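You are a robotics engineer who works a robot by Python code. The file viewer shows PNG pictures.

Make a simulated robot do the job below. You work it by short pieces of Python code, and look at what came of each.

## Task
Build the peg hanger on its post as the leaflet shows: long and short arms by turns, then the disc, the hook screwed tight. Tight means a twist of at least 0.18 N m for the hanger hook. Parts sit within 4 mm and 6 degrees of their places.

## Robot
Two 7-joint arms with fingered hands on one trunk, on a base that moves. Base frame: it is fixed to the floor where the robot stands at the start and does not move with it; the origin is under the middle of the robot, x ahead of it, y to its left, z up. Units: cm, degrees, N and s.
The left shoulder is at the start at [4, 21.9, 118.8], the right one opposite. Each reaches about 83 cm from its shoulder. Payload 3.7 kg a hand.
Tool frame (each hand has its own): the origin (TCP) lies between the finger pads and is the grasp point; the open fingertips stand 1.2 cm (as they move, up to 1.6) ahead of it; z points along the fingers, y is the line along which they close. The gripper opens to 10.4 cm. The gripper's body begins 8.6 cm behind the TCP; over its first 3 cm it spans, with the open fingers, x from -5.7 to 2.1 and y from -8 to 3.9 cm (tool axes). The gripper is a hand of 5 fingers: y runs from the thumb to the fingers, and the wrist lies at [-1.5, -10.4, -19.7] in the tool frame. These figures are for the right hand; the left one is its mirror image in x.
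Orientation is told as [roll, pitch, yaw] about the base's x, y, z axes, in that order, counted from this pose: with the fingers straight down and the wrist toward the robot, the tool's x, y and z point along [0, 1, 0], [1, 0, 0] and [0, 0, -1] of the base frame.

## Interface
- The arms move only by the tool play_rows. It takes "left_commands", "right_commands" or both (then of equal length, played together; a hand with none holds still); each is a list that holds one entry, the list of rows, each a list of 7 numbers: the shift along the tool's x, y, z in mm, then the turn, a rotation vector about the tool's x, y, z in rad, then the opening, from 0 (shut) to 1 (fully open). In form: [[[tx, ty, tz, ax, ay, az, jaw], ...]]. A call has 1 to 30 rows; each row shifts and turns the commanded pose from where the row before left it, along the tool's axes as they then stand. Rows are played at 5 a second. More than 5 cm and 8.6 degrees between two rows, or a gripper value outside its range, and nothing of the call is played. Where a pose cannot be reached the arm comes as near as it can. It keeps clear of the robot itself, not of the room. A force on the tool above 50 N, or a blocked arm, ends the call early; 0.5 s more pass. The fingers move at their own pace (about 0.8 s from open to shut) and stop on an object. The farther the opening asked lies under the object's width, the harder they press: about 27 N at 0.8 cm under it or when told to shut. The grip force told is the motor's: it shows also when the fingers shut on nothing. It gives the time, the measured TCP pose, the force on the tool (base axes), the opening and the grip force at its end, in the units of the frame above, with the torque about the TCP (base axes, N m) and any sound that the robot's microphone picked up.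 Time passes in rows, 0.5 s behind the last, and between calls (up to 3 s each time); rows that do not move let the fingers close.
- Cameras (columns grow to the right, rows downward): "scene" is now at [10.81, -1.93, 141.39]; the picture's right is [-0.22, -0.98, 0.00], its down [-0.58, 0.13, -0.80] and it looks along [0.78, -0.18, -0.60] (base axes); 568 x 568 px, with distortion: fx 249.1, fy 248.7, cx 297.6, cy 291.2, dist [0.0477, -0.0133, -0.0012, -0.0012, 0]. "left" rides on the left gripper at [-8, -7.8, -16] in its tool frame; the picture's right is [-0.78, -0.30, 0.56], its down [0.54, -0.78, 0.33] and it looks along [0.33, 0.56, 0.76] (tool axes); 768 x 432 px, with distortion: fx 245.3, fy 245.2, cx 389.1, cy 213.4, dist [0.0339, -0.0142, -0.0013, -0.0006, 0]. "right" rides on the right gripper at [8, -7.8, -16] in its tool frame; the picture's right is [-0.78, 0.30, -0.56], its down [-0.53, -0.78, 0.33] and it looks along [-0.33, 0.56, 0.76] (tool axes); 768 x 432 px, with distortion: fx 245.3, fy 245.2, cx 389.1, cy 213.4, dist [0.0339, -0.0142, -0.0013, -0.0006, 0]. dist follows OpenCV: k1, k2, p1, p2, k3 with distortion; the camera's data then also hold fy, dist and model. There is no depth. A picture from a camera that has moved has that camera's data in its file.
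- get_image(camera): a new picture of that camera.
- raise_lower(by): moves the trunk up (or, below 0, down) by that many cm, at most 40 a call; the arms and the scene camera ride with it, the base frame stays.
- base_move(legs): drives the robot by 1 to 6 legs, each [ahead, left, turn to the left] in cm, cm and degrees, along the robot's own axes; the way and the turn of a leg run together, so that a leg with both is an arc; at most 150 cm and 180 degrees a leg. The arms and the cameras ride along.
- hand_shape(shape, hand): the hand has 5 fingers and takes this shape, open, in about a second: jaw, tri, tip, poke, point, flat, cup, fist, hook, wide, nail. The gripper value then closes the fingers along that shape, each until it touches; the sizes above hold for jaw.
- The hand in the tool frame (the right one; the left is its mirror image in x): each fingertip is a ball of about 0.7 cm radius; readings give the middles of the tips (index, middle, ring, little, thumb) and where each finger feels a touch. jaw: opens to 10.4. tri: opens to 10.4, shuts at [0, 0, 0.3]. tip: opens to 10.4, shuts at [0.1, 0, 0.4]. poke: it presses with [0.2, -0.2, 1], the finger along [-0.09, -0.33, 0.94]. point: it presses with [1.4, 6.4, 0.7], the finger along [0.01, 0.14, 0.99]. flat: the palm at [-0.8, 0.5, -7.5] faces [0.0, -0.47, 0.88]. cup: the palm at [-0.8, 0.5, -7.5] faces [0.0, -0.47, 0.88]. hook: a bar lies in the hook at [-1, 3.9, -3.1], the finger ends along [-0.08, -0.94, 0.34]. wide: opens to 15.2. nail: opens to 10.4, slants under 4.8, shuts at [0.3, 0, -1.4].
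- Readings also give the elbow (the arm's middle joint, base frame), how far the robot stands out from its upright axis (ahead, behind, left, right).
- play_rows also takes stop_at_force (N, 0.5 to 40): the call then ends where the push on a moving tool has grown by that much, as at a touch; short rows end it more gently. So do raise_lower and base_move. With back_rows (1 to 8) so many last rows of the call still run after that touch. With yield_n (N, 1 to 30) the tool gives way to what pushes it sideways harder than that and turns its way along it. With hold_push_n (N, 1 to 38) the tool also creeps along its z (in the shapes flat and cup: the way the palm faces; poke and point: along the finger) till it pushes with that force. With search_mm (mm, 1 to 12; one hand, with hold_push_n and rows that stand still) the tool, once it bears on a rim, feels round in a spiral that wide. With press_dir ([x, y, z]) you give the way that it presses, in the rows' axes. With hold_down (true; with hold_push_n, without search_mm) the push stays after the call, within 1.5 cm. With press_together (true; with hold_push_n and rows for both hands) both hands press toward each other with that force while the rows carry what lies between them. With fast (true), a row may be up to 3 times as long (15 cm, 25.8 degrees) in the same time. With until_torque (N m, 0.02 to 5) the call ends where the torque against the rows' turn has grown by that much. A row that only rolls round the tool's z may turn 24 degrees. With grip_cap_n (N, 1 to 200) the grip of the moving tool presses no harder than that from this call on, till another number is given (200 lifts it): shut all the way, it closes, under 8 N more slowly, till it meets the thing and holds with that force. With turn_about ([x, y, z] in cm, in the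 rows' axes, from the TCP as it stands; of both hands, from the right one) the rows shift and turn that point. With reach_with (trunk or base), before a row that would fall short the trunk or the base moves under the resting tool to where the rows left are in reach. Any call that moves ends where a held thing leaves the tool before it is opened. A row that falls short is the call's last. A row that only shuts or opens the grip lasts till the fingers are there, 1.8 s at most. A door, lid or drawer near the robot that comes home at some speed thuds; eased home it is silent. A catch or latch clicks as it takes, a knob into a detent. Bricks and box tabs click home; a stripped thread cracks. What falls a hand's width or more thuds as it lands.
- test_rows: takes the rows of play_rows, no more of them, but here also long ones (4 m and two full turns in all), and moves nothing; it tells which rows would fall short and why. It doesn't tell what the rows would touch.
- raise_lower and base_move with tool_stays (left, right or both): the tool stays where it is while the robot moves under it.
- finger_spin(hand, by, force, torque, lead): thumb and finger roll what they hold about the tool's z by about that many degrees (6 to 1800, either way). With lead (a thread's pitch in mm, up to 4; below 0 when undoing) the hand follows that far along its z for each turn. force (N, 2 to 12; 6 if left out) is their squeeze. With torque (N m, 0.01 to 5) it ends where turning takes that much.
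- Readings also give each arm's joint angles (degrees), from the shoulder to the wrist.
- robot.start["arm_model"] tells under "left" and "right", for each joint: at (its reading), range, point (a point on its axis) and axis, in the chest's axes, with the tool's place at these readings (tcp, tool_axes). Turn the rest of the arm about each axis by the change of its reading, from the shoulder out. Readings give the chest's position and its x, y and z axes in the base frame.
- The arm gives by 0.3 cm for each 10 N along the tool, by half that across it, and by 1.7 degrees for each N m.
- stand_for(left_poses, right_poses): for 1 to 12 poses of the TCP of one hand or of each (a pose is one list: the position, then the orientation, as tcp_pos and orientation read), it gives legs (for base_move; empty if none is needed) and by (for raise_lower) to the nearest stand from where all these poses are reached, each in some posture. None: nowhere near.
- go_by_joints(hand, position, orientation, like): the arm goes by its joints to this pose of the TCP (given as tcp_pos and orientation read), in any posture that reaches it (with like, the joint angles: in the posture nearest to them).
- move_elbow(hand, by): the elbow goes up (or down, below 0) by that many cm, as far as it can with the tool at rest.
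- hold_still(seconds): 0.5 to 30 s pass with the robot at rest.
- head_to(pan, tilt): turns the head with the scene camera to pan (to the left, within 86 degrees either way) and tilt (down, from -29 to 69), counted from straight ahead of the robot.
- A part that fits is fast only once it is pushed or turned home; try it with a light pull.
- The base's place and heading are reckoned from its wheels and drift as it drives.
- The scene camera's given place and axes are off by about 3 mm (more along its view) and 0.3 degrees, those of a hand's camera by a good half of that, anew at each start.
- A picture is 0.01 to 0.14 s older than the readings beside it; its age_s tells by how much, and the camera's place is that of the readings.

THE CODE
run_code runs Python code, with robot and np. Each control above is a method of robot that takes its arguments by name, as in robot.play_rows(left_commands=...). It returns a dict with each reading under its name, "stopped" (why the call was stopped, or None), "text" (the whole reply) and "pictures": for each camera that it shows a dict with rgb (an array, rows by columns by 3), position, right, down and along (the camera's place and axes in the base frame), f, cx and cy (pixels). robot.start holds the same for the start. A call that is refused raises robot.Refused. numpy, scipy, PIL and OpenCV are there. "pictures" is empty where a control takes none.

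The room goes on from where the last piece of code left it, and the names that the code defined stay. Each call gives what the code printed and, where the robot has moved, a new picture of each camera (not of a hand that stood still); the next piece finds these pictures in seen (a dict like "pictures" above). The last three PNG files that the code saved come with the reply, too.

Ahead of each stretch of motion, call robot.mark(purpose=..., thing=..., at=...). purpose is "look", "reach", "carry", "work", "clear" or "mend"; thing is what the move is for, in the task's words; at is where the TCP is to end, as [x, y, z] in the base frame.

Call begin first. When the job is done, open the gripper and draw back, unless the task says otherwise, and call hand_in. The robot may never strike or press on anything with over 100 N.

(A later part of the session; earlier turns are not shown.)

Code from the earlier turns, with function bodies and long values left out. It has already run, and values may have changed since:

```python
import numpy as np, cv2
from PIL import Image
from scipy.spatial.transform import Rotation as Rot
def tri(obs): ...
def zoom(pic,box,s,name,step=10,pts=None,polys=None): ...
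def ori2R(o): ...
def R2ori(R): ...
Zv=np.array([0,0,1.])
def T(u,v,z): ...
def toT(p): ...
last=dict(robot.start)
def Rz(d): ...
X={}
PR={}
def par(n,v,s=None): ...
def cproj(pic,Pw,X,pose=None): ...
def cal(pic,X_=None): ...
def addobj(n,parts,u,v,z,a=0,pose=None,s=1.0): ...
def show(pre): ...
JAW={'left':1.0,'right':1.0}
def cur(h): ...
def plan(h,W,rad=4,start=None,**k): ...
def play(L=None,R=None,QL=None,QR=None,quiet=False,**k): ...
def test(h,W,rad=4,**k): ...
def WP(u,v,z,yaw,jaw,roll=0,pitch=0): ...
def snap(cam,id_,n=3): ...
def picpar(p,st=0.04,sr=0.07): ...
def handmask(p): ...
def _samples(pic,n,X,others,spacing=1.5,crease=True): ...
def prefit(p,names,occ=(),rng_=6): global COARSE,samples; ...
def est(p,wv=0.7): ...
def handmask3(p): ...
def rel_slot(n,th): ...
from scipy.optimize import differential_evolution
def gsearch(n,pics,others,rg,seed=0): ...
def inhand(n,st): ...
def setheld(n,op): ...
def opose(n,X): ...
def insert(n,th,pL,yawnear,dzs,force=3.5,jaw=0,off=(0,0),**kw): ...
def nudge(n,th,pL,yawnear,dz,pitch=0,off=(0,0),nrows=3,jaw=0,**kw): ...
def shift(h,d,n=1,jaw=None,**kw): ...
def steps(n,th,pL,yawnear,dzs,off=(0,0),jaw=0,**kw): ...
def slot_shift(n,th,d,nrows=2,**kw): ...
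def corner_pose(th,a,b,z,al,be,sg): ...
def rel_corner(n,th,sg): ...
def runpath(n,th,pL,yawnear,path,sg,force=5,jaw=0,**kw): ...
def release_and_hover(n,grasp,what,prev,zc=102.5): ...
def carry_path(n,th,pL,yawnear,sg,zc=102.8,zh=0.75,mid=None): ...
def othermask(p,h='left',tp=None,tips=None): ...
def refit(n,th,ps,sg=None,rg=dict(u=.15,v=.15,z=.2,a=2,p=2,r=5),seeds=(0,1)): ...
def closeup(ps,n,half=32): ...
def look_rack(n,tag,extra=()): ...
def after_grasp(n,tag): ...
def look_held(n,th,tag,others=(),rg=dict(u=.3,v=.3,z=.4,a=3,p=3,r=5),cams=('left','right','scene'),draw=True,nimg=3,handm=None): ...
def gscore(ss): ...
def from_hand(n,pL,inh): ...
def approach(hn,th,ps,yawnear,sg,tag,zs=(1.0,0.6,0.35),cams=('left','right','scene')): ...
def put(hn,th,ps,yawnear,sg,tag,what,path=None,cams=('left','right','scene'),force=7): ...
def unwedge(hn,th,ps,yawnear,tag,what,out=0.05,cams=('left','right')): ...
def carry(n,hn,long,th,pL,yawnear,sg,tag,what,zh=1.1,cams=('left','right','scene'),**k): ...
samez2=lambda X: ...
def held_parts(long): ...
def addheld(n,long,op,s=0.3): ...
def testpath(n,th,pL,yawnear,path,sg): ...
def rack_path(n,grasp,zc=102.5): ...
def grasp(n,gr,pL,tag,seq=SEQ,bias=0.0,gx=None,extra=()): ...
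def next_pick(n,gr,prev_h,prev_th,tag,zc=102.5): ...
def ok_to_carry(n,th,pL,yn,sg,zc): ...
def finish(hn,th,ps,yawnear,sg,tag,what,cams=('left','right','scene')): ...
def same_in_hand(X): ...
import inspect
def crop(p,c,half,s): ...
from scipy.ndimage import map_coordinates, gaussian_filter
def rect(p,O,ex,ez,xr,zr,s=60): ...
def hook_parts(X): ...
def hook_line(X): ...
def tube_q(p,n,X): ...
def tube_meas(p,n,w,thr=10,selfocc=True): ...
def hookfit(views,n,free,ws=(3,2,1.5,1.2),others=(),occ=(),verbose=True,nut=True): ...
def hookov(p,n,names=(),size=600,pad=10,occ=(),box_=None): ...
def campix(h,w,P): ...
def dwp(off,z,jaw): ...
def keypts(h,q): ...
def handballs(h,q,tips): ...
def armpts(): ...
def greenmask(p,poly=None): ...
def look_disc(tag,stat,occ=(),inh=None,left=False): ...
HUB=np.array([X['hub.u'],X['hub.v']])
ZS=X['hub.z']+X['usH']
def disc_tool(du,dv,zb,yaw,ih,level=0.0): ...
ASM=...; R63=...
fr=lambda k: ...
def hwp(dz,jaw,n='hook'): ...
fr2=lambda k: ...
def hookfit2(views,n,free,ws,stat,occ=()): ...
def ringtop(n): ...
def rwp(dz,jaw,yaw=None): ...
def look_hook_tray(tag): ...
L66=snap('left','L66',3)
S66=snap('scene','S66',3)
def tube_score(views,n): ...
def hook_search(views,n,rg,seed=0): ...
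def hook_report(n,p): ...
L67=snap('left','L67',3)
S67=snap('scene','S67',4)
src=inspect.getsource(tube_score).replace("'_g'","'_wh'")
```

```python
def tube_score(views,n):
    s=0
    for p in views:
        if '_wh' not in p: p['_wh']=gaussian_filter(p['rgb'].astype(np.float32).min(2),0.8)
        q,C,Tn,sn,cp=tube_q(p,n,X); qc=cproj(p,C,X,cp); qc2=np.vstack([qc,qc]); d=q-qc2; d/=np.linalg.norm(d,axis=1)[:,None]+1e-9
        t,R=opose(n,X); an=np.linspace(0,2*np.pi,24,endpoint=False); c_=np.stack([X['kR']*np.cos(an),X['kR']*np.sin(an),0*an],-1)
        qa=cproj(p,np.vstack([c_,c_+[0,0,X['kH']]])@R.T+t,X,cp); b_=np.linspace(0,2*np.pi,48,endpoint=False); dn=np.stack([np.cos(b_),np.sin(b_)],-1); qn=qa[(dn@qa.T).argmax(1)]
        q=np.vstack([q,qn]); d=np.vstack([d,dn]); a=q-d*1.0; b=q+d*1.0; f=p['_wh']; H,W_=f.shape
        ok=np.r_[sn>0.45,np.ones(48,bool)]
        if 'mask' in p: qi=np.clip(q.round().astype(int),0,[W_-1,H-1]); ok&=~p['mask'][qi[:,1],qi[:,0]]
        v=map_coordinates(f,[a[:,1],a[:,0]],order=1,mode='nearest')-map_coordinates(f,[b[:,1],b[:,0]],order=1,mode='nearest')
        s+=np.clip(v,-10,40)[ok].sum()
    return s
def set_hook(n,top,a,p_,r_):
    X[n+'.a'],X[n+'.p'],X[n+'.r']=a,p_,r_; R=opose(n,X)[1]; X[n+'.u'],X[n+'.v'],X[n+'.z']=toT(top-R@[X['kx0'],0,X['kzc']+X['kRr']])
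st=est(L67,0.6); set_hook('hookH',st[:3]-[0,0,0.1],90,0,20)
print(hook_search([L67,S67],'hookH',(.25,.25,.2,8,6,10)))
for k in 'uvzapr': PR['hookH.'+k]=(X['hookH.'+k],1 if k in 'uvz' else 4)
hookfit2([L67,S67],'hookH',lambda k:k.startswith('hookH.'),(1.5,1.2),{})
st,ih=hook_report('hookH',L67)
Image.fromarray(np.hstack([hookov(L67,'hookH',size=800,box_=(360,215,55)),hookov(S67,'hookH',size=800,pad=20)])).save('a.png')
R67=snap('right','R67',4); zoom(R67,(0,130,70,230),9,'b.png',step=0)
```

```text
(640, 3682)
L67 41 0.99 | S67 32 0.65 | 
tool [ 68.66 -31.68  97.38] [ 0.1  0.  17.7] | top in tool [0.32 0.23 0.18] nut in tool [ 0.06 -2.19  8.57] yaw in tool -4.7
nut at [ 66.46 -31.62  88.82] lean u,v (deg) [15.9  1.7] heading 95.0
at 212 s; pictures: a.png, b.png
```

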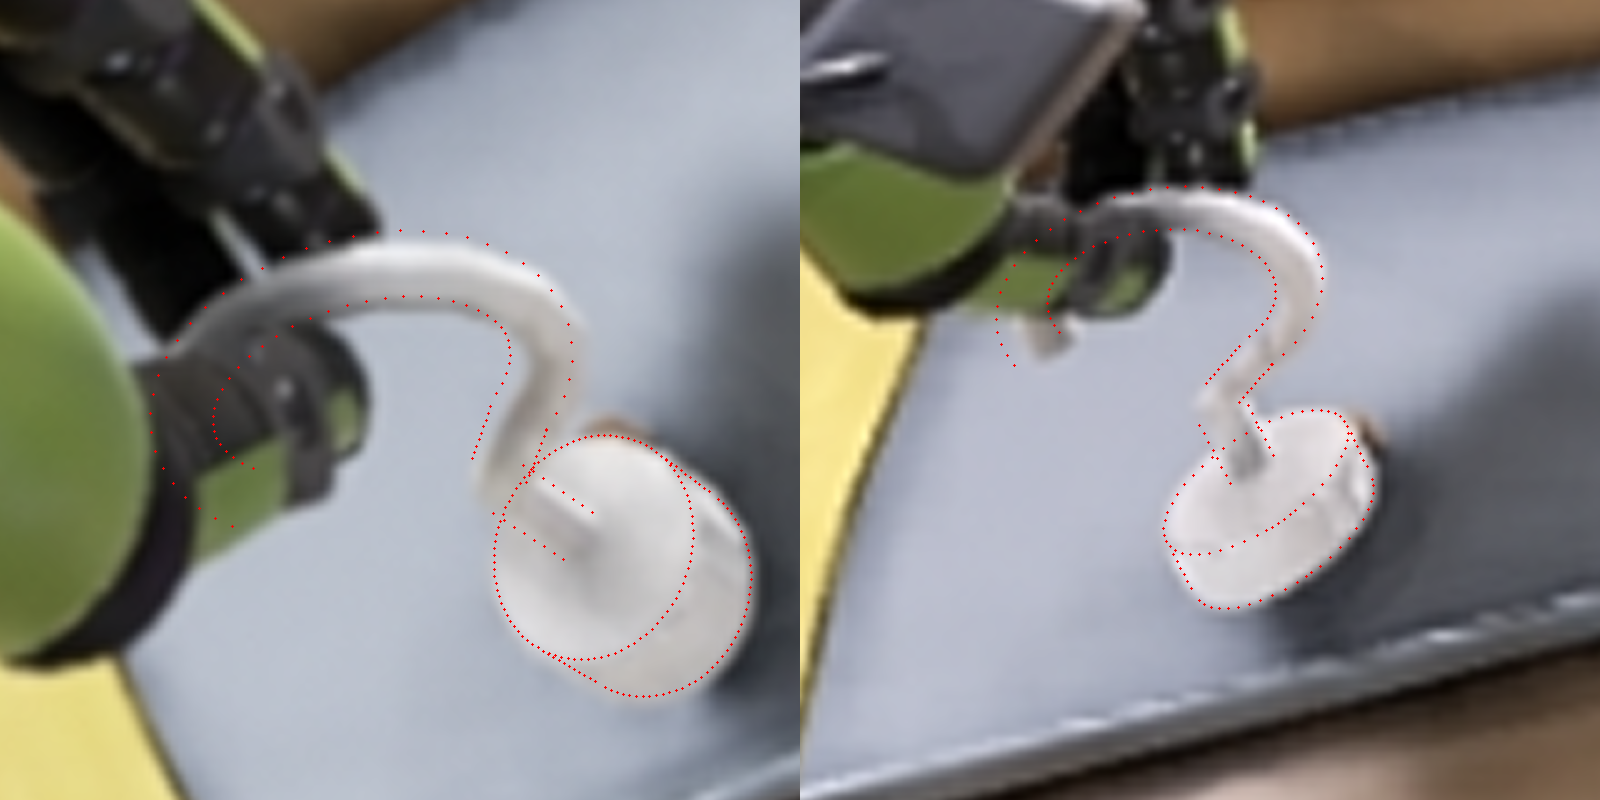

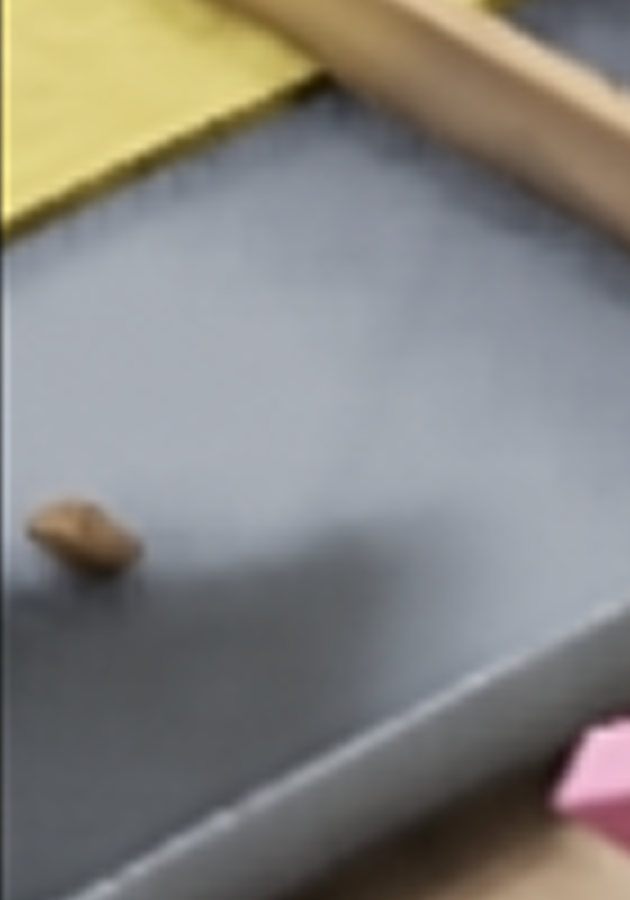

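```python
st=est(L67,0.6); set_hook('hookH',st[:3]-[0,0,0.1],90,0,14.5)
for sd in (0,1): print(hook_search([L67],'hookH',(.2,.2,.2,6,4,4),sd)); hook_report('hookH',L67)
for k in 'uvzapr': PR['hookH.'+k]=(X['hookH.'+k],0.2 if k in 'uvz' else 3)
for k in 'xyz': PR[f'S67.t{k}']=(X[f'S67.t{k}'],0.15)
hookfit2([L67,S67],'hookH',lambda k:k.startswith(('hookH.','S67.t')),(1.5,1.2,1.2),{})
st,ih=hook_report('hookH',L67); show('S67.t'); show('L67')
Image.fromarray(np.hstack([hookov(L67,'hookH',size=800,box_=(360,215,55)),hookov(S67,'hookH',size=800,pad=20)])).save('a.png')
def hook_tool(du,dv,zb,yaw,ih,level=1.0,jaw=0):
    w=WP(0,0,0,yaw,0); R=ori2R(w[3:6]); ax=R@ih[1][:,2]; rv=np.cross(ax,Zv); sn=np.linalg.norm(rv); rv=rv/(sn+1e-9)*np.arcsin(sn)*level
    R=Rot.from_rotvec(rv).as_matrix()@R; o=R2ori(R); o[2]+=360*np.round((w[5]-o[2])/360)
    return np.r_[T(HUB[0]+du,HUB[1]+dv,zb)-R@ih[0],o,jaw]
for y0 in (75,60,45,30):
    tg=hook_tool(0,0,ZS+1.0,y0,ih); w0=st.copy(); w0[2]=110.5; w1=tg.copy(); w1[2]=111.5
    print(y0,toT(tg[:3]).round(1),tg[3:6].round(1),end=' '); test('left',[w0,w1,tg,hook_tool(0,0,ZS-0.5,y0,ih),WP(HUB[0],HUB[1],ZS+8.4,y0,0),WP(HUB[0],HUB[1],ZS+8.3,y0-180,0)],[4,2,0.1,0.1,0.1],start=st,v=6,w=14)
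```

```text
(1191, 1777)
tool [ 68.66 -31.68  97.38] [ 0.1  0.  17.7] | top in tool [-0.23  0.19  0.08] nut in tool [ 0.04 -2.32  8.44] yaw in tool 5.4
nut at [ 66.33 -31.64  88.94] lean u,v (deg) [16.6 -1.8] heading 84.9
(1777, 2007)
tool [ 68.66 -31.68  97.38] [ 0.1  0.  17.7] | top in tool [-0.43  0.26  0.28] nut in tool [ 0.09 -2.36  8.6 ] yaw in tool 11.4
nut at [ 66.29 -31.6   88.79] lean u,v (deg) [17.2 -3.4] heading 78.9
L67 55 0.34 | S67 35 0.30 | 
tool [ 68.66 -31.68  97.38] [ 0.1  0.  17.7] | top in tool [-0.37  0.15  0.09] nut in tool [ 0.14 -2.28  8.47] yaw in tool 12.9
nut at [ 66.37 -31.55  88.92] lean u,v (deg) [16.  -3.4] heading 77.4
S67.tx=-0.01(0.05) S67.ty=0.12(0.08) S67.tz=0.27(0.11)
L67.tx=-0.00(0.05) L67.rx=0.01(0.09) L67.ty=0.10(0.05) L67.ry=0.14(0.09) L67.tz=0.23(0.02) L67.rz=0.02(0.07)
75 [ 77.6 -63.3 109.2] [ -3.6 -16.1  92.9] 25 rows: left hand would fall short: row 9 (row 9: the arm would meet the robot's body; short by 1.0 cm and 2.0 degrees; another posture of the arm reaches the last pose; with reach_with the robot looks for a place from which the rows are in reach)
60 [ 77.6 -63.2 109.2] [ -3.6 -16.1  77.9] 25 rows: every row is in reach
45 [ 77.7 -63.1 109.2] [ -3.6 -16.1  62.9] 25 rows: every row is in reach
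30 [ 77.7 -63.  109.2] [ -3.6 -16.1  47.9] 25 rows: every row is in reach
at 212 s; pictures: scene, a.png
```

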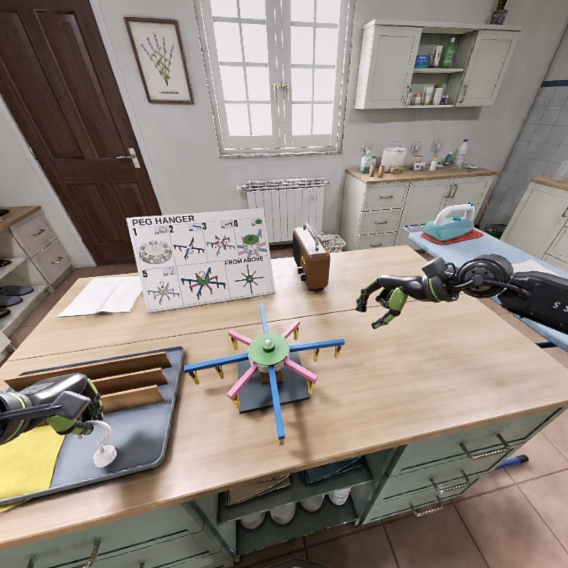

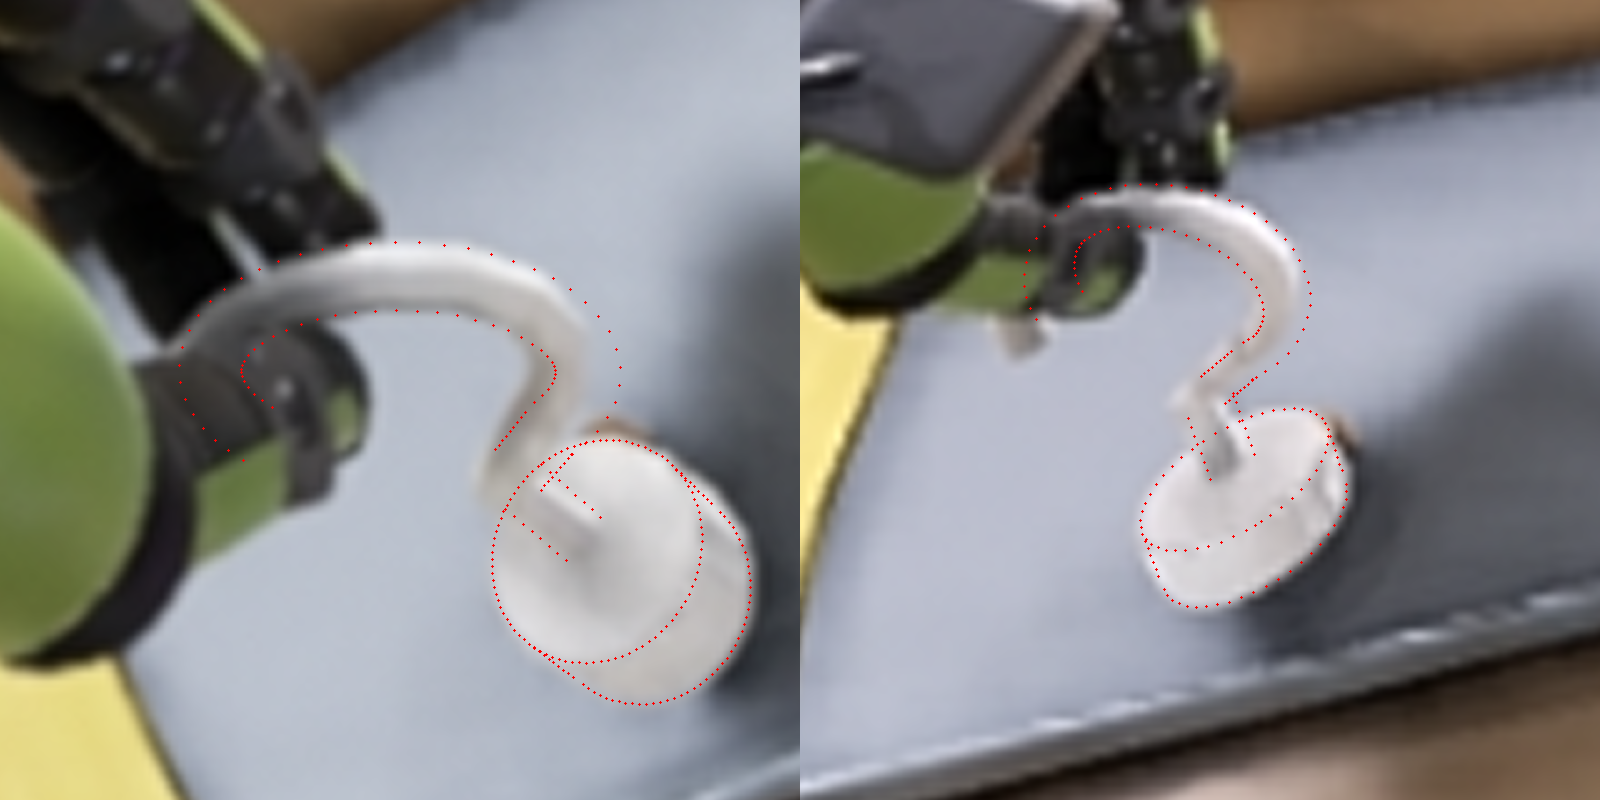

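```python
def tube_score(views,n):
    s=0
    for p in views:
        if '_sm' not in p: p['_sm']=[gaussian_filter(p['rgb'][...,c].astype(np.float32),0.7) for c in range(3)]
        q,C,Tn,sn,cp=tube_q(p,n,X); qc=cproj(p,C,X,cp); qc2=np.vstack([qc,qc]); d=q-qc2; d/=np.linalg.norm(d,axis=1)[:,None]+1e-9
        t,R=opose(n,X); an=np.linspace(0,2*np.pi,24,endpoint=False); c_=np.stack([X['kR']*np.cos(an),X['kR']*np.sin(an),0*an],-1)
        qa=cproj(p,np.vstack([c_,c_+[0,0,X['kH']]])@R.T+t,X,cp); b_=np.linspace(0,2*np.pi,48,endpoint=False); dn=np.stack([np.cos(b_),np.sin(b_)],-1); qn=qa[(dn@qa.T).argmax(1)]
        q=np.vstack([q,qn]); d=np.vstack([d,dn]); a=q-d*1.0; b=q+d*1.0; H,W_=p['_sm'][0].shape
        ok=np.r_[sn>0.45,np.ones(48,bool)]
        if 'mask' in p: qi=np.clip(q.round().astype(int),0,[W_-1,H-1]); ok&=~p['mask'][qi[:,1],qi[:,0]]
        g=lambda z:np.stack([map_coordinates(f,[z[:,1],z[:,0]],order=1,mode='nearest') for f in p['_sm']],-1)
        A,B=g(a),g(b)
        def wh(c): m=c.mean(1); return np.exp(-(((c[:,0]-c[:,2])-4)**2/(2*9.**2)+((c[:,1]-(c[:,0]+c[:,2])/2))**2/(2*8.**2)))*np.clip((m-70)/60,0,1)
        v=(wh(A)-wh(B))*30+np.clip(A.mean(1)-B.mean(1),-10,30)*0.3
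        s+=v[ok].sum()
    return s
set_hook('hookH',st[:3]+ori2R(st[3:6])@[0,0.08,0.05],88,0,15.5)
print(hook_search([L67,S67],'hookH',(.2,.2,.2,5,3,3))); hook_report('hookH',L67)
for k in 'uvzapr': PR['hookH.'+k]=(X['hookH.'+k],0.2 if k in 'uvz' else 3)
hookfit2([L67,S67],'hookH',lambda k:k.startswith(('hookH.','S67.t')),(1.5,1.2,1.2),{})
st,ih=hook_report('hookH',L67); show('S67.t')
Image.fromarray(np.hstack([hookov(L67,'hookH',size=800,box_=(360,215,55)),hookov(S67,'hookH',size=800,pad=20)])).save('a.png')
```

```text
(4072, 4464)
tool [ 68.66 -31.68  97.38] [ 0.1  0.  17.7] | top in tool [0.13 0.18 0.1 ] nut in tool [ 0.04 -2.28  8.48] yaw in tool 3.4
nut at [ 66.37 -31.64  88.9 ] lean u,v (deg) [16.2  0.5] heading 86.9
L67 57 0.26 | S67 41 0.78 | 
tool [ 68.66 -31.68  97.38] [ 0.1  0.  17.7] | top in tool [0.03 0.2  0.12] nut in tool [ 0.09 -2.29  8.49] yaw in tool 5.3
nut at [ 66.36 -31.59  88.89] lean u,v (deg) [16.4 -0.5] heading 85.0
S67.tx=-0.03(0.05) S67.ty=0.15(0.09) S67.tz=0.34(0.11)
at 212 s; pictures: a.png
```

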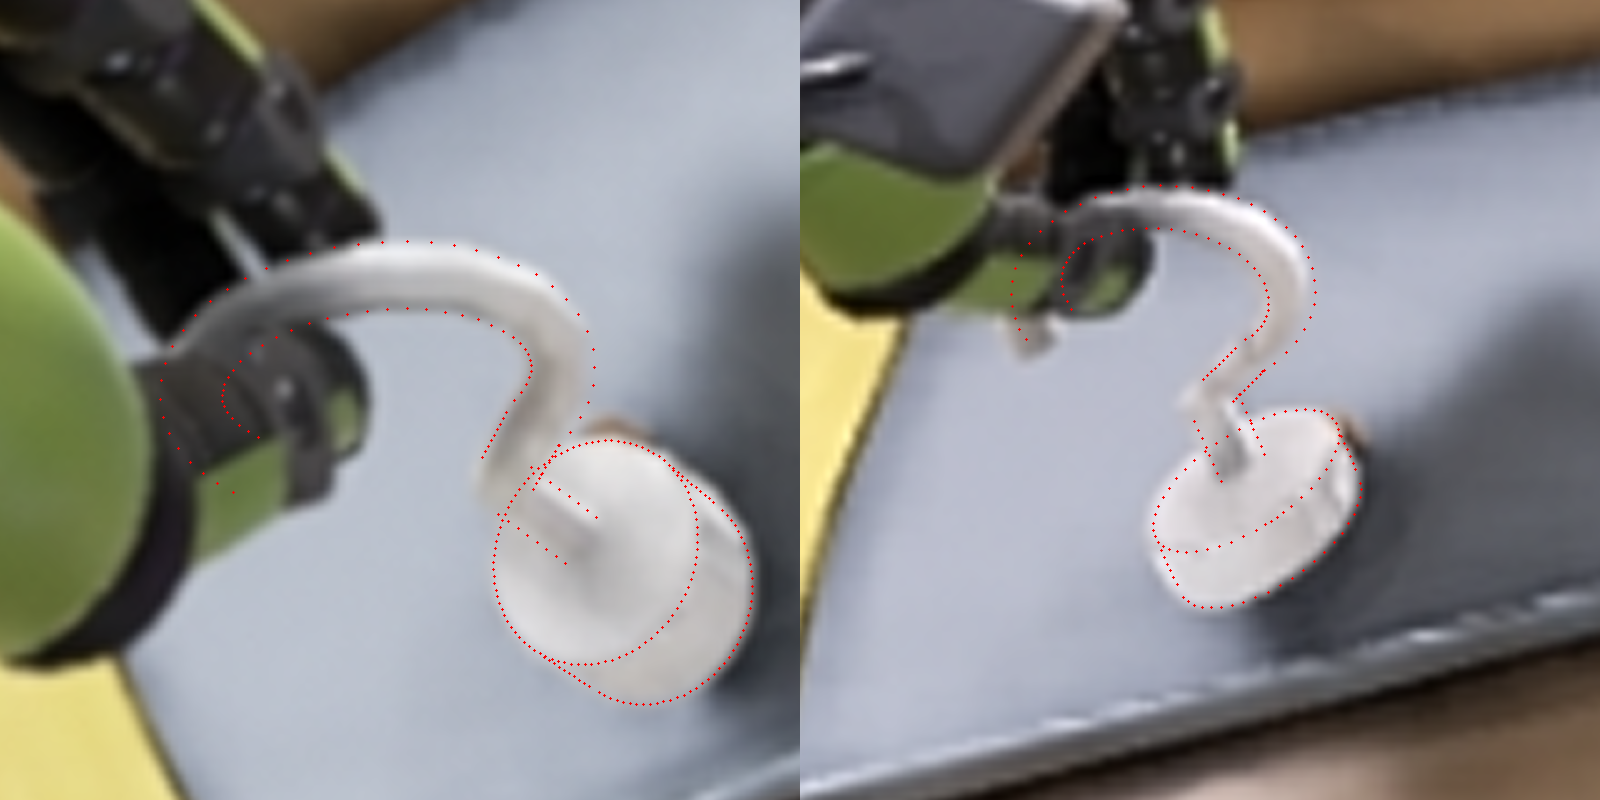

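```python
Y0=55; inhK=ih
tg=hook_tool(0,0,ZS+1.1,Y0,ih); w0=st.copy(); w0[2]=109; w1=tg.copy(); w1[2]=111.5
t_=test('left',[w0,w1,tg],[6,1.8],start=st,v=3.2,w=6.5)
rows,Q=plan('left',[w0,w1,tg],[6,1.8],start=st,v=3.2,w=6.5,ein=3,eout=3.5)
for q in Q: print(toT(q[:3]+ori2R(q[3:6])@ih[0]).round(1),end=' ')
def look_hook(tag,ih,rg=(.35,.35,.3,5,3,3),cams=('left','right','scene'),n='hookH',draw=True,init=True,nimg=3):
    ps=[]
    for c in cams:
        p=snap(c,c[0].upper()+tag,nimg); picpar(p,0.1,0.12)
        if c=='left': (handmask3 if JAW['left']<0.1 else handmask)(p)
        else:
            othermask(p)
            if c=='right': p['mask']=(cv2.erode(p['mask'].astype(np.uint8),np.ones((3,3),np.uint8))>0)|R63['mask']
        if c=='left' and init: cq=cur('left'); Rt=ori2R(cq[3:6]); setheld(n,(cq[:3]+[0,0,0.15]+Rt@ih[0],Rt@ih[1]))
        if sum(len(_samples(p,m,X,ASM)['I']) for m in ASM)<150: continue
        prefit(p,ASM,[n],4); ps.append(p)
        if c=='left' and init: s_=est(p,1.0); Rt=ori2R(s_[3:6]); setheld(n,(s_[:3]+Rt@ih[0],Rt@ih[1]))
    if rg: print(hook_search(ps,n,rg),end=' ')
    for k in 'uvzapr': PR[f'{n}.{k}']=(X[f'{n}.{k}'],0.3 if k in 'uvz' else 4)
    ids=[p['id'] for p in ps]
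    hookfit2(ps,n,lambda k:k.split('.')[0] in [n]+ids,(1.5,1.2,1.2),{i:ASM for i in ids})
    st,ih2=hook_report(n,ps[0]); print('nut - stud top',np.round([X[n+'.u']-HUB[0],X[n+'.v']-HUB[1],X[n+'.z']-ZS],3))
    if draw: Image.fromarray(np.hstack([hookov(p,n,['hub','disc'],size=620,pad=8) for p in ps])).save('a.png')
    return ps,st,ih2
if 'every row' in t_['text']:
    r=play(L=rows,QL=Q)
    ps,st,ih=look_hook('68',inhK,rg=(.35,.35,.3,6,5,5))
```

```text
17 rows: every row is in reach
[ 66.4 -31.6  89.4] [ 66.4 -31.6  91. ] [ 66.4 -31.6  93.7] [ 66.5 -31.9  96.9] [ 67.1 -33.6  99.5] [ 68.1 -36.5 100.7] [ 69.2 -39.7 101. ] [ 70.4 -42.8 101.2] [ 71.6 -45.9 101.4] [ 72.7 -49.  101.6] [ 73.9 -52.  101.8] [ 75. -55. 102.] [ 76.1 -57.9 102.3] [ 77.2 -60.8 102.5] [ 77.9 -62.8 102.3] [ 78.  -63.2 101. ] [ 78.  -63.2 100.6] t 216.5 stopped: None
left T [ 78.05 -63.58 109.14] ori [-0.6, -16.8, 72.5] F [-0.2, -0.6, 0.3] M [0.02, 0.01, 0.01] w 0.15 g 11.2 q [113.6, -14.8, -106.2, 71.6, 79.8, -115.1, 130.5]
  > left joints allow a turn about the tool's z of: [210.0, -10.0]
(1457, 2303) L68 33 0.75 | R68 38 0.61 | S68 44 0.22 | 
tool [ 78.26 -63.39 109.12] [ -0.8 -16.6  72.6] | top in tool [-0.16 -0.05 -0.34] nut in tool [ 0.26 -1.84  8.2 ] yaw in tool 1.3
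nut at [ 78.46 -62.83 100.73] lean u,v (deg) [-1.  -5.1] heading 144.5
nut - stud top [0.421 0.413 1.236]
at 217 s; pictures: scene, left, a.png
```

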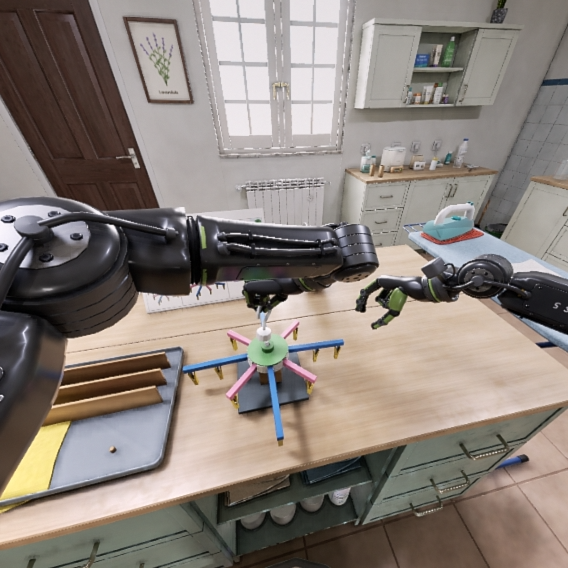

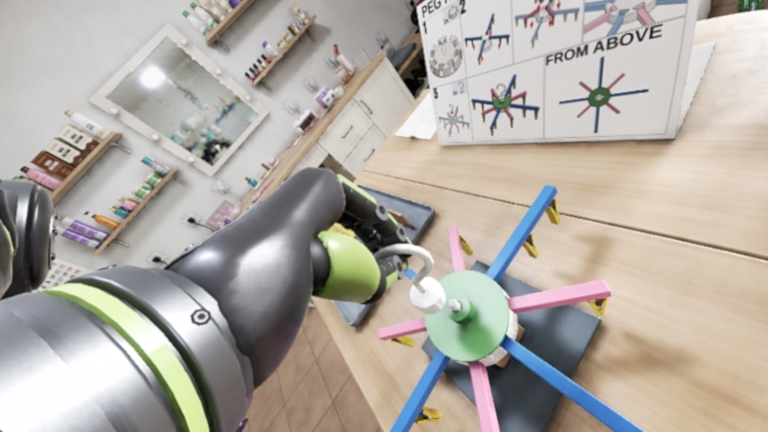

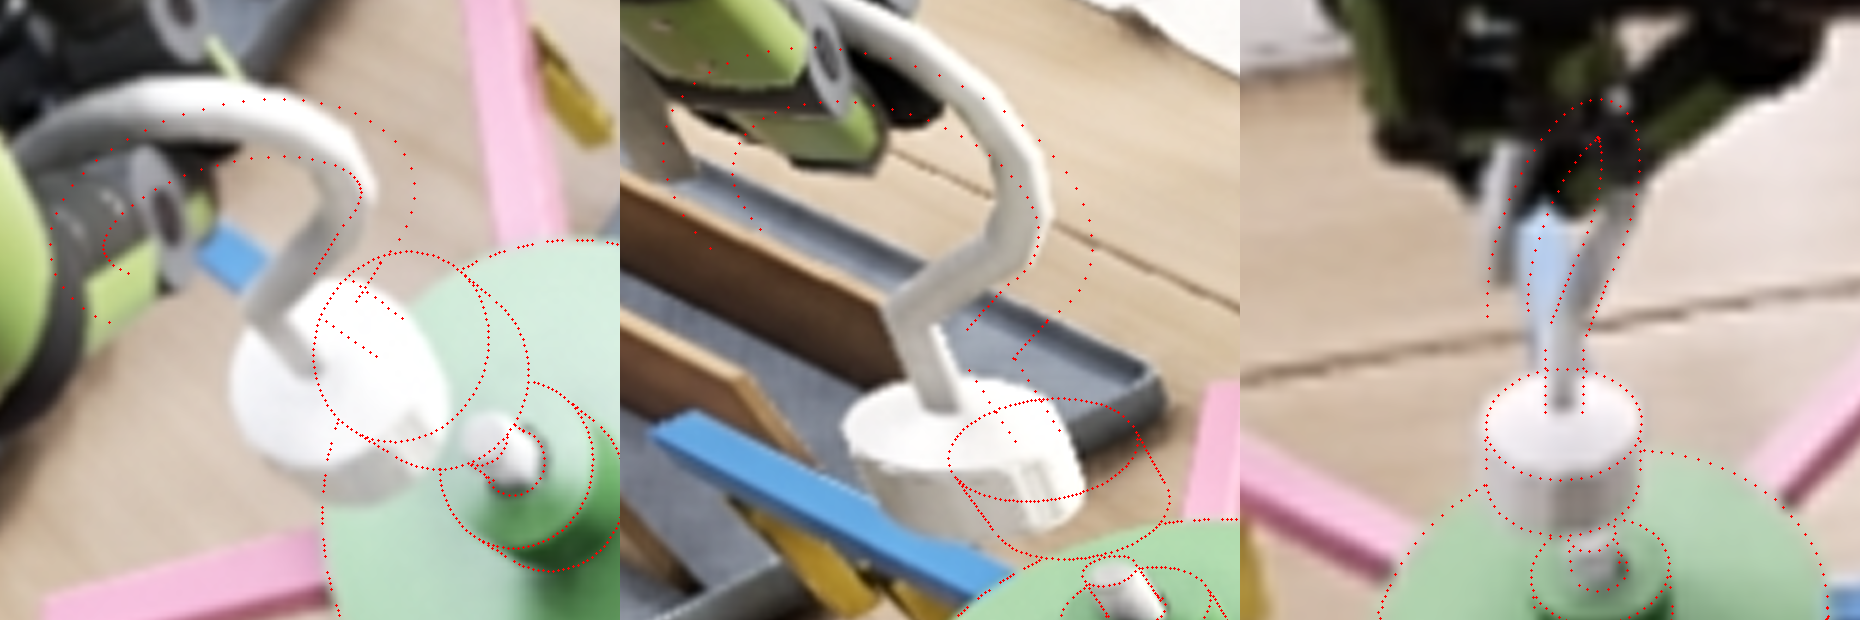

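```python
print(r['text'])
L68,R68,S68=ps
zoom(L68,(340,200,480,340),8,'b.png'); c=cproj(R68,T(78,-63.2,106),X)[0].astype(int); zoom(R68,(c[0]-75,c[1]-75,c[0]+75,c[1]+75),8,'c.png')
zoom(S68,(235,285,295,365),13,'a.png')
```

```text
clock: 216.5
left_tcp_pos: [93.49, -37.33, 109.14]
left_orientation: [-0.6, -16.8, 72.5]
left_contact_force: [-0.2, -0.6, 0.3]
left_ft_torque: [0.02, 0.01, 0.01]
left_grip_width: 0.15
left_grasp_force: 11.2
left_shape: tri
left_fingertips: [[-0.9, 0.39, 0.33], [0.86, 0.44, 0.23], [2.55, -0.54, -6.63], [3.72, -0.59, -7.18], [0.04, -0.38, 0.17]]
left_joint angles: [113.6, -14.8, -106.2, 71.6, 79.8, -115.1, 130.5]
left_elbow: [72.24, -27.04, 130.13]
right_tcp_pos: [99.2, -59.55, 102.92]
right_orientation: [29.9, -5.3, 25.8]
right_contact_force: [-0.5, 0.9, -0.4]
right_ft_torque: [-0.01, -0.02, -0.02]
right_grip_width: 3.97
right_grasp_force: 0.1
right_shape: tri
right_fingertips: [[0.95, 2.61, 0.34], [-0.87, 2.62, 0.44], [-2.37, -0.68, -5.52], [-3.62, -0.93, -6.18], [0.01, -2.71, 0.4]]
right_joint angles: [89.9, 80.1, -90.5, 109.9, -78.5, 39.8, -155.5]
right_elbow: [71.42, -94.66, 118.79]
left joints allow a turn about the tool's z of: [210.0, -10.0]
trunk travel left (down, up): [-42.4, 4.7]
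robot x, y, heading: [45.2, -47.28, 17.0]
stands out: [54.6, 32.6, 28.2, 59.5]
chest position: [45.4, -47.71, 118.66]
chest axes: [[0.9553, 0.2955, -0.0021], [-0.2955, 0.9553, 0.0026], [0.0027, -0.0019, 1.0]]
head pan, tilt: [-12.7, 36.6]
at 217 s; pictures: b.png, c.png, a.png
```

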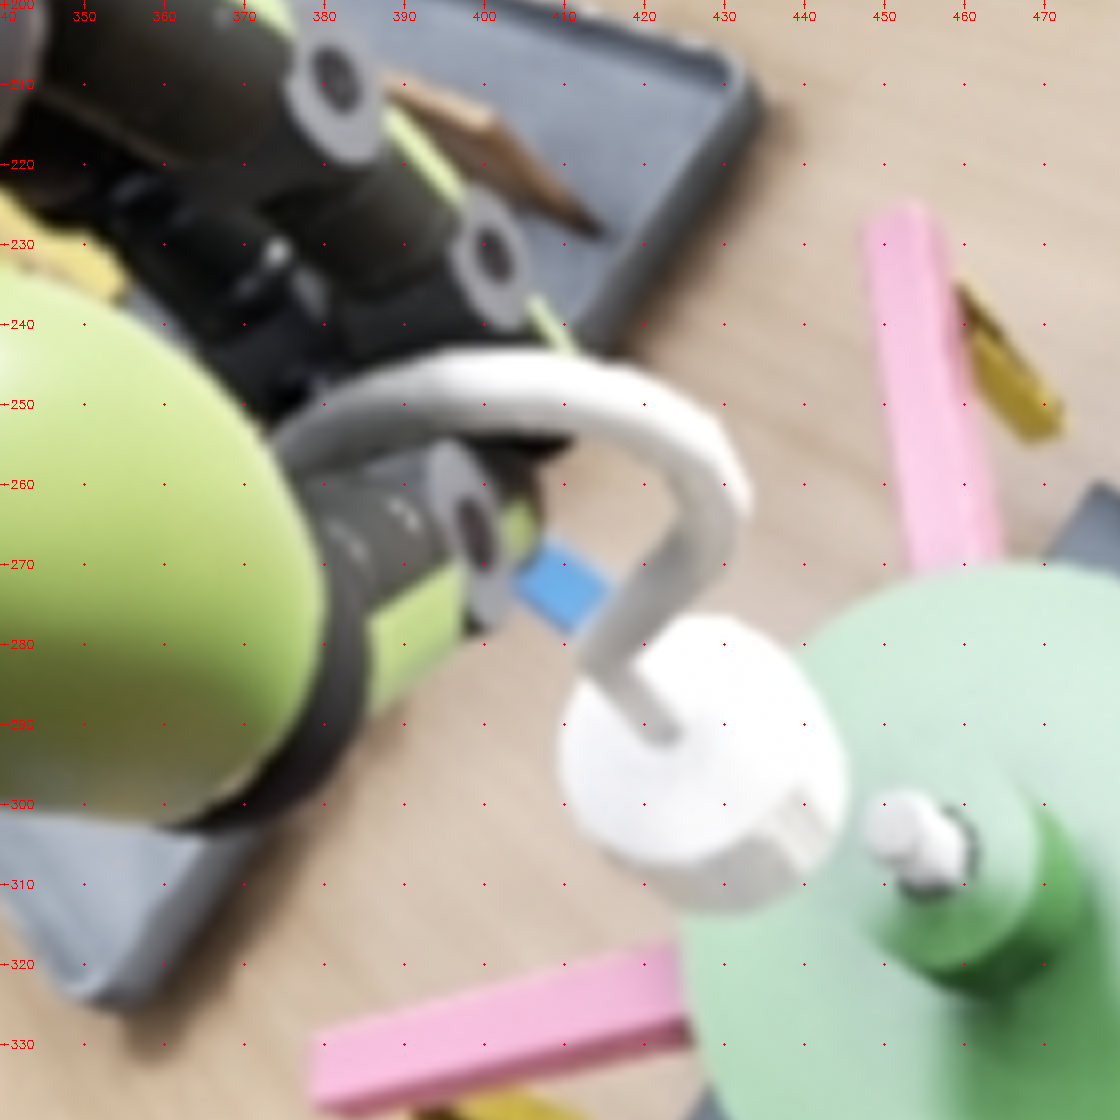

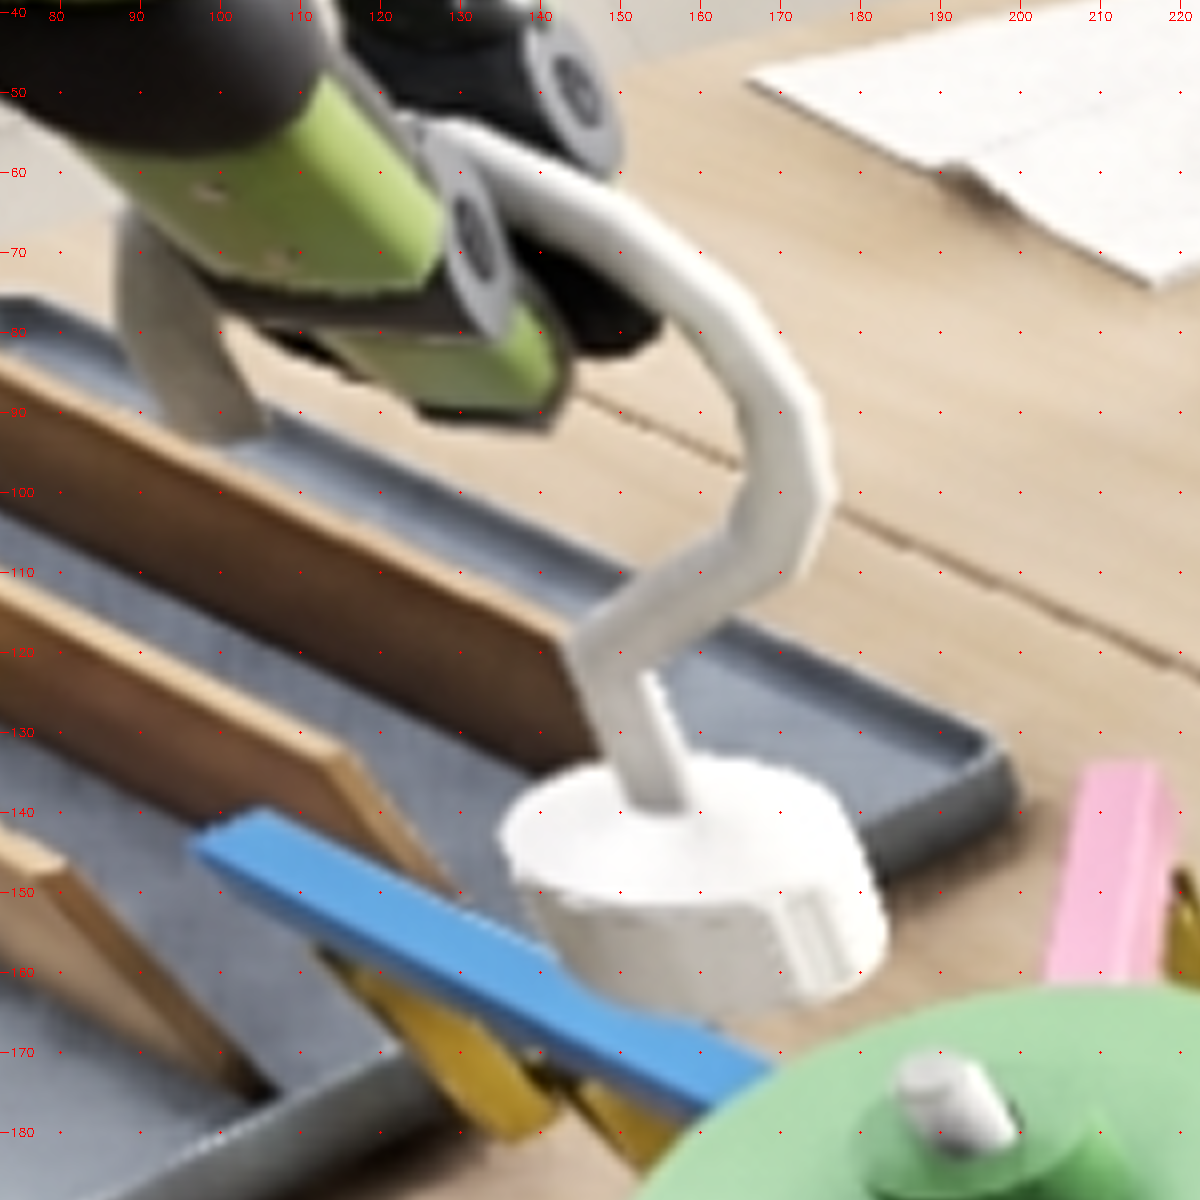

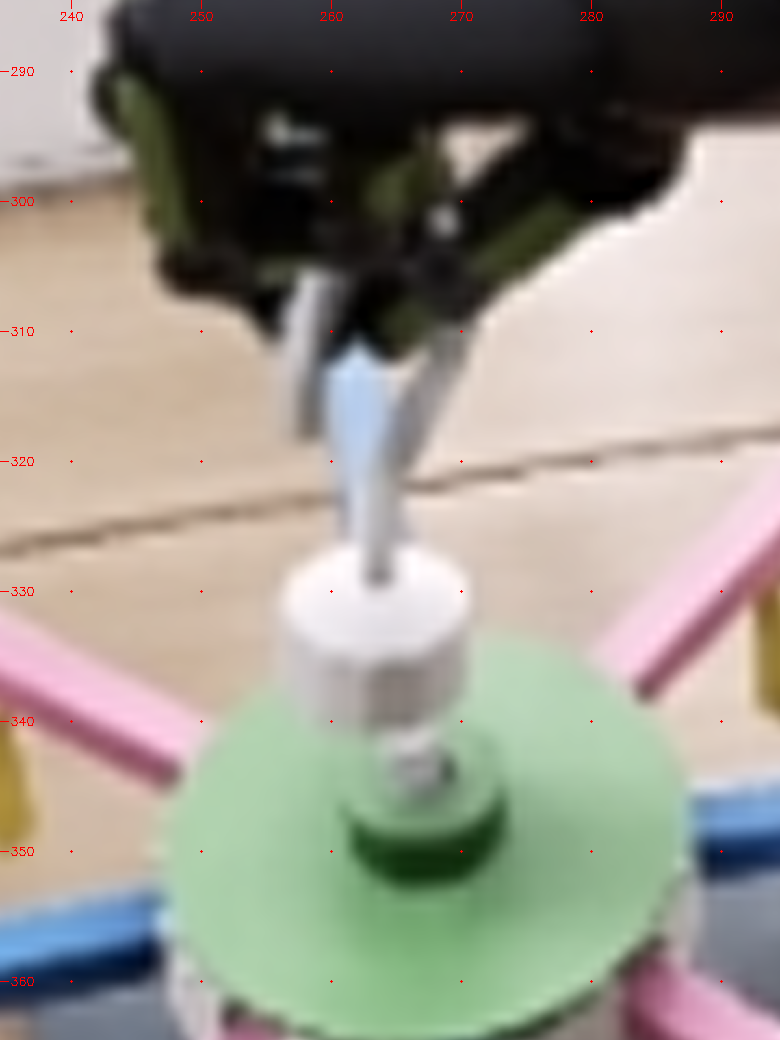

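```python
for p in ps:
    for k in 'xyz': X[f"{p['id']}.t{k}"]=0; X[f"{p['id']}.r{k}"]=0
    picpar(p,0.1,0.12)
Pn,e=tri([(cal(L68),(423.5,292)),(cal(R68),(155.5,141.5)),(cal(S68),(263.5,331))]); print('nut top',toT(Pn).round(2),e)
Pk,e=tri([(cal(L68),(415,281.5)),(cal(R68),(147.5,121)),(cal(S68),(263.7,321))]); print('knee',toT(Pk).round(2),e)
Pt,e=tri([(cal(R68),(99,91)),(cal(S68),(258,317))]); print('tip',toT(Pt).round(2),e)
X['hookH.a']=145;X['hookH.p']=0;X['hookH.r']=0; X['hookH.u'],X['hookH.v'],X['hookH.z']=toT(Pn)-[0,0,X['kH']]
for p in ps: prefit(p,ASM,['hookH'],4)
X['hookH.z']+=0.15
print(hook_search(ps,'hookH',(.7,.7,.4,15,7,7)),hook_search(ps,'hookH',(.25,.25,.2,5,2,2),1))
n='hookH'; ids=[p['id'] for p in ps]
for k in 'uvzapr': PR[f'{n}.{k}']=(X[f'{n}.{k}'],0.3 if k in 'uvz' else 4)
hookfit2(ps,n,lambda k:k.split('.')[0] in [n]+ids,(1.5,1.2,1.2),{i:ASM for i in ids})
st,ih=hook_report(n,ps[0]); print('nut - stud top',np.round([X[n+'.u']-HUB[0],X[n+'.v']-HUB[1],X[n+'.z']-ZS],3)); show('hookH')
Image.fromarray(np.hstack([hookov(p,n,['hub','disc'],size=620,pad=8) for p in ps])).save('a.png')
```

```text
nut top [ 77.2  -62.9  103.38] [array([ 0.5, -0.5]), array([-1. ,  0.2]), array([ 0.1, -0. ])]
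knee [ 77.57 -63.25 105.57] [array([ 0.5, -1.2]), array([-1.2, -1.7]), array([0.5, 0.9])]
tip [ 76.39 -62.13 108.14] [array([ 0.1, -0.7]), array([0.1, 0.3])]
(2222, 3354) (3354, 3643)
L68 14 0.84 | R68 26 0.62 | S68 37 0.80 | 
tool [ 78.27 -63.39 109.11] [ -0.7 -16.6  72.6] | top in tool [ 0.67 -0.38 -1.69] nut in tool [ 1.25 -2.04  6.87] yaw in tool 13.5
nut at [ 77.31 -62.73 101.93] lean u,v (deg) [-0.6 -6.4] heading 132.3
nut - stud top [-0.729  0.513  2.439]
hookH.u=77.31(0.02) hookH.v=-62.73(0.03) hookH.z=101.93(0.02) hookH.a=132.34(0.65) hookH.p=-4.34(0.20) hookH.r=-4.75(0.26)
at 217 s; pictures: a.png
```

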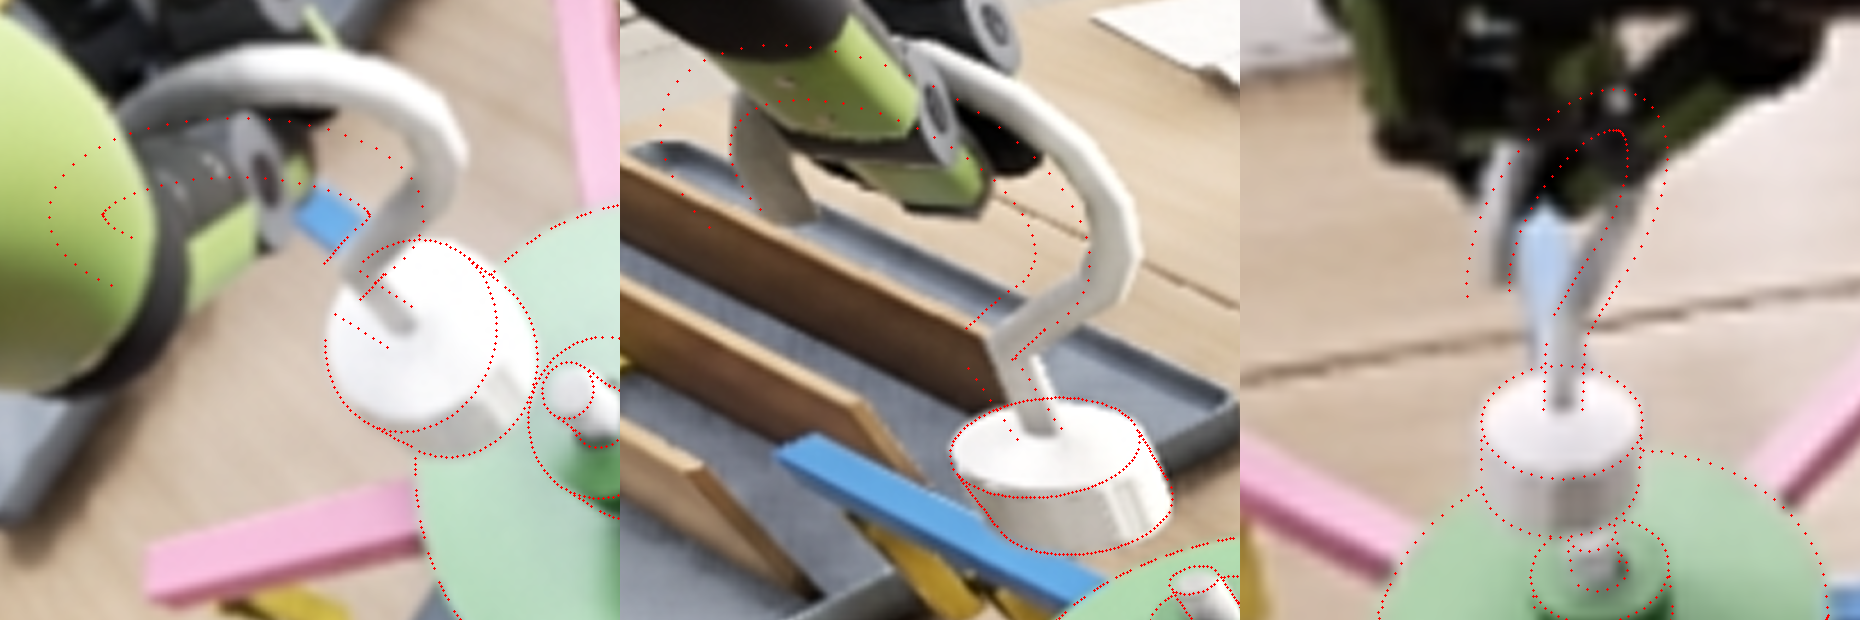

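```python
def set_hook2(n,nut_top,top,a):
    ax=Rz(-17.4)@(top-nut_top); ax/=np.linalg.norm(ax); l=Rz(-a)@ax
    X[n+'.a']=a; X[n+'.p']=np.degrees(np.arctan2(l[0],l[2])); X[n+'.r']=-np.degrees(np.arcsin(l[1])); R=opose(n,X)[1]; X[n+'.u'],X[n+'.v'],X[n+'.z']=toT(nut_top-R[:,2]*X['kH'])
set_hook2('hookH',T(77.25,-62.8,103.45),T(78.1,-63.6,110.4),145)
print(hook_search(ps,'hookH',(.4,.4,.25,12,3,3)))
for k in 'uvzapr': PR[f'{n}.{k}']=(X[f'{n}.{k}'],0.3 if k in 'uvz' else 5)
hookfit2(ps,n,lambda k:k.split('.')[0] in [n],(3,2.5,2),{})
hookfit2(ps,n,lambda k:k.split('.')[0] in [n]+ids,(1.5,1.2,1.2),{i:ASM for i in ids})
st,ih=hook_report(n,ps[0]); print('nut - stud top',np.round([X[n+'.u']-HUB[0],X[n+'.v']-HUB[1],X[n+'.z']-ZS],3)); show('hookH')
Image.fromarray(np.hstack([hookov(p,n,['hub','disc'],size=620,pad=8) for p in ps])).save('a.png')
```

```text
(2224, 4724)
L68 49 0.30 | R68 65 0.24 | S68 42 0.26 | 
L68 46 0.29 | R68 64 0.22 | S68 40 0.24 | 
tool [ 78.25 -63.39 109.1 ] [ -0.7 -16.6  72.6] | top in tool [-0.34  0.14 -1.35] nut in tool [ 1.36 -2.08  6.92] yaw in tool 8.7
nut at [ 77.2  -62.68 101.86] lean u,v (deg) [ 7.8 -7.3] heading 139.3
nut - stud top [-0.84   0.559  2.369]
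hookH.u=77.20(0.01) hookH.v=-62.68(0.02) hookH.z=101.86(0.02) hookH.a=139.30(0.57) hookH.p=-10.70(0.13) hookH.r=-0.47(0.24)
at 217 s; pictures: a.png
```

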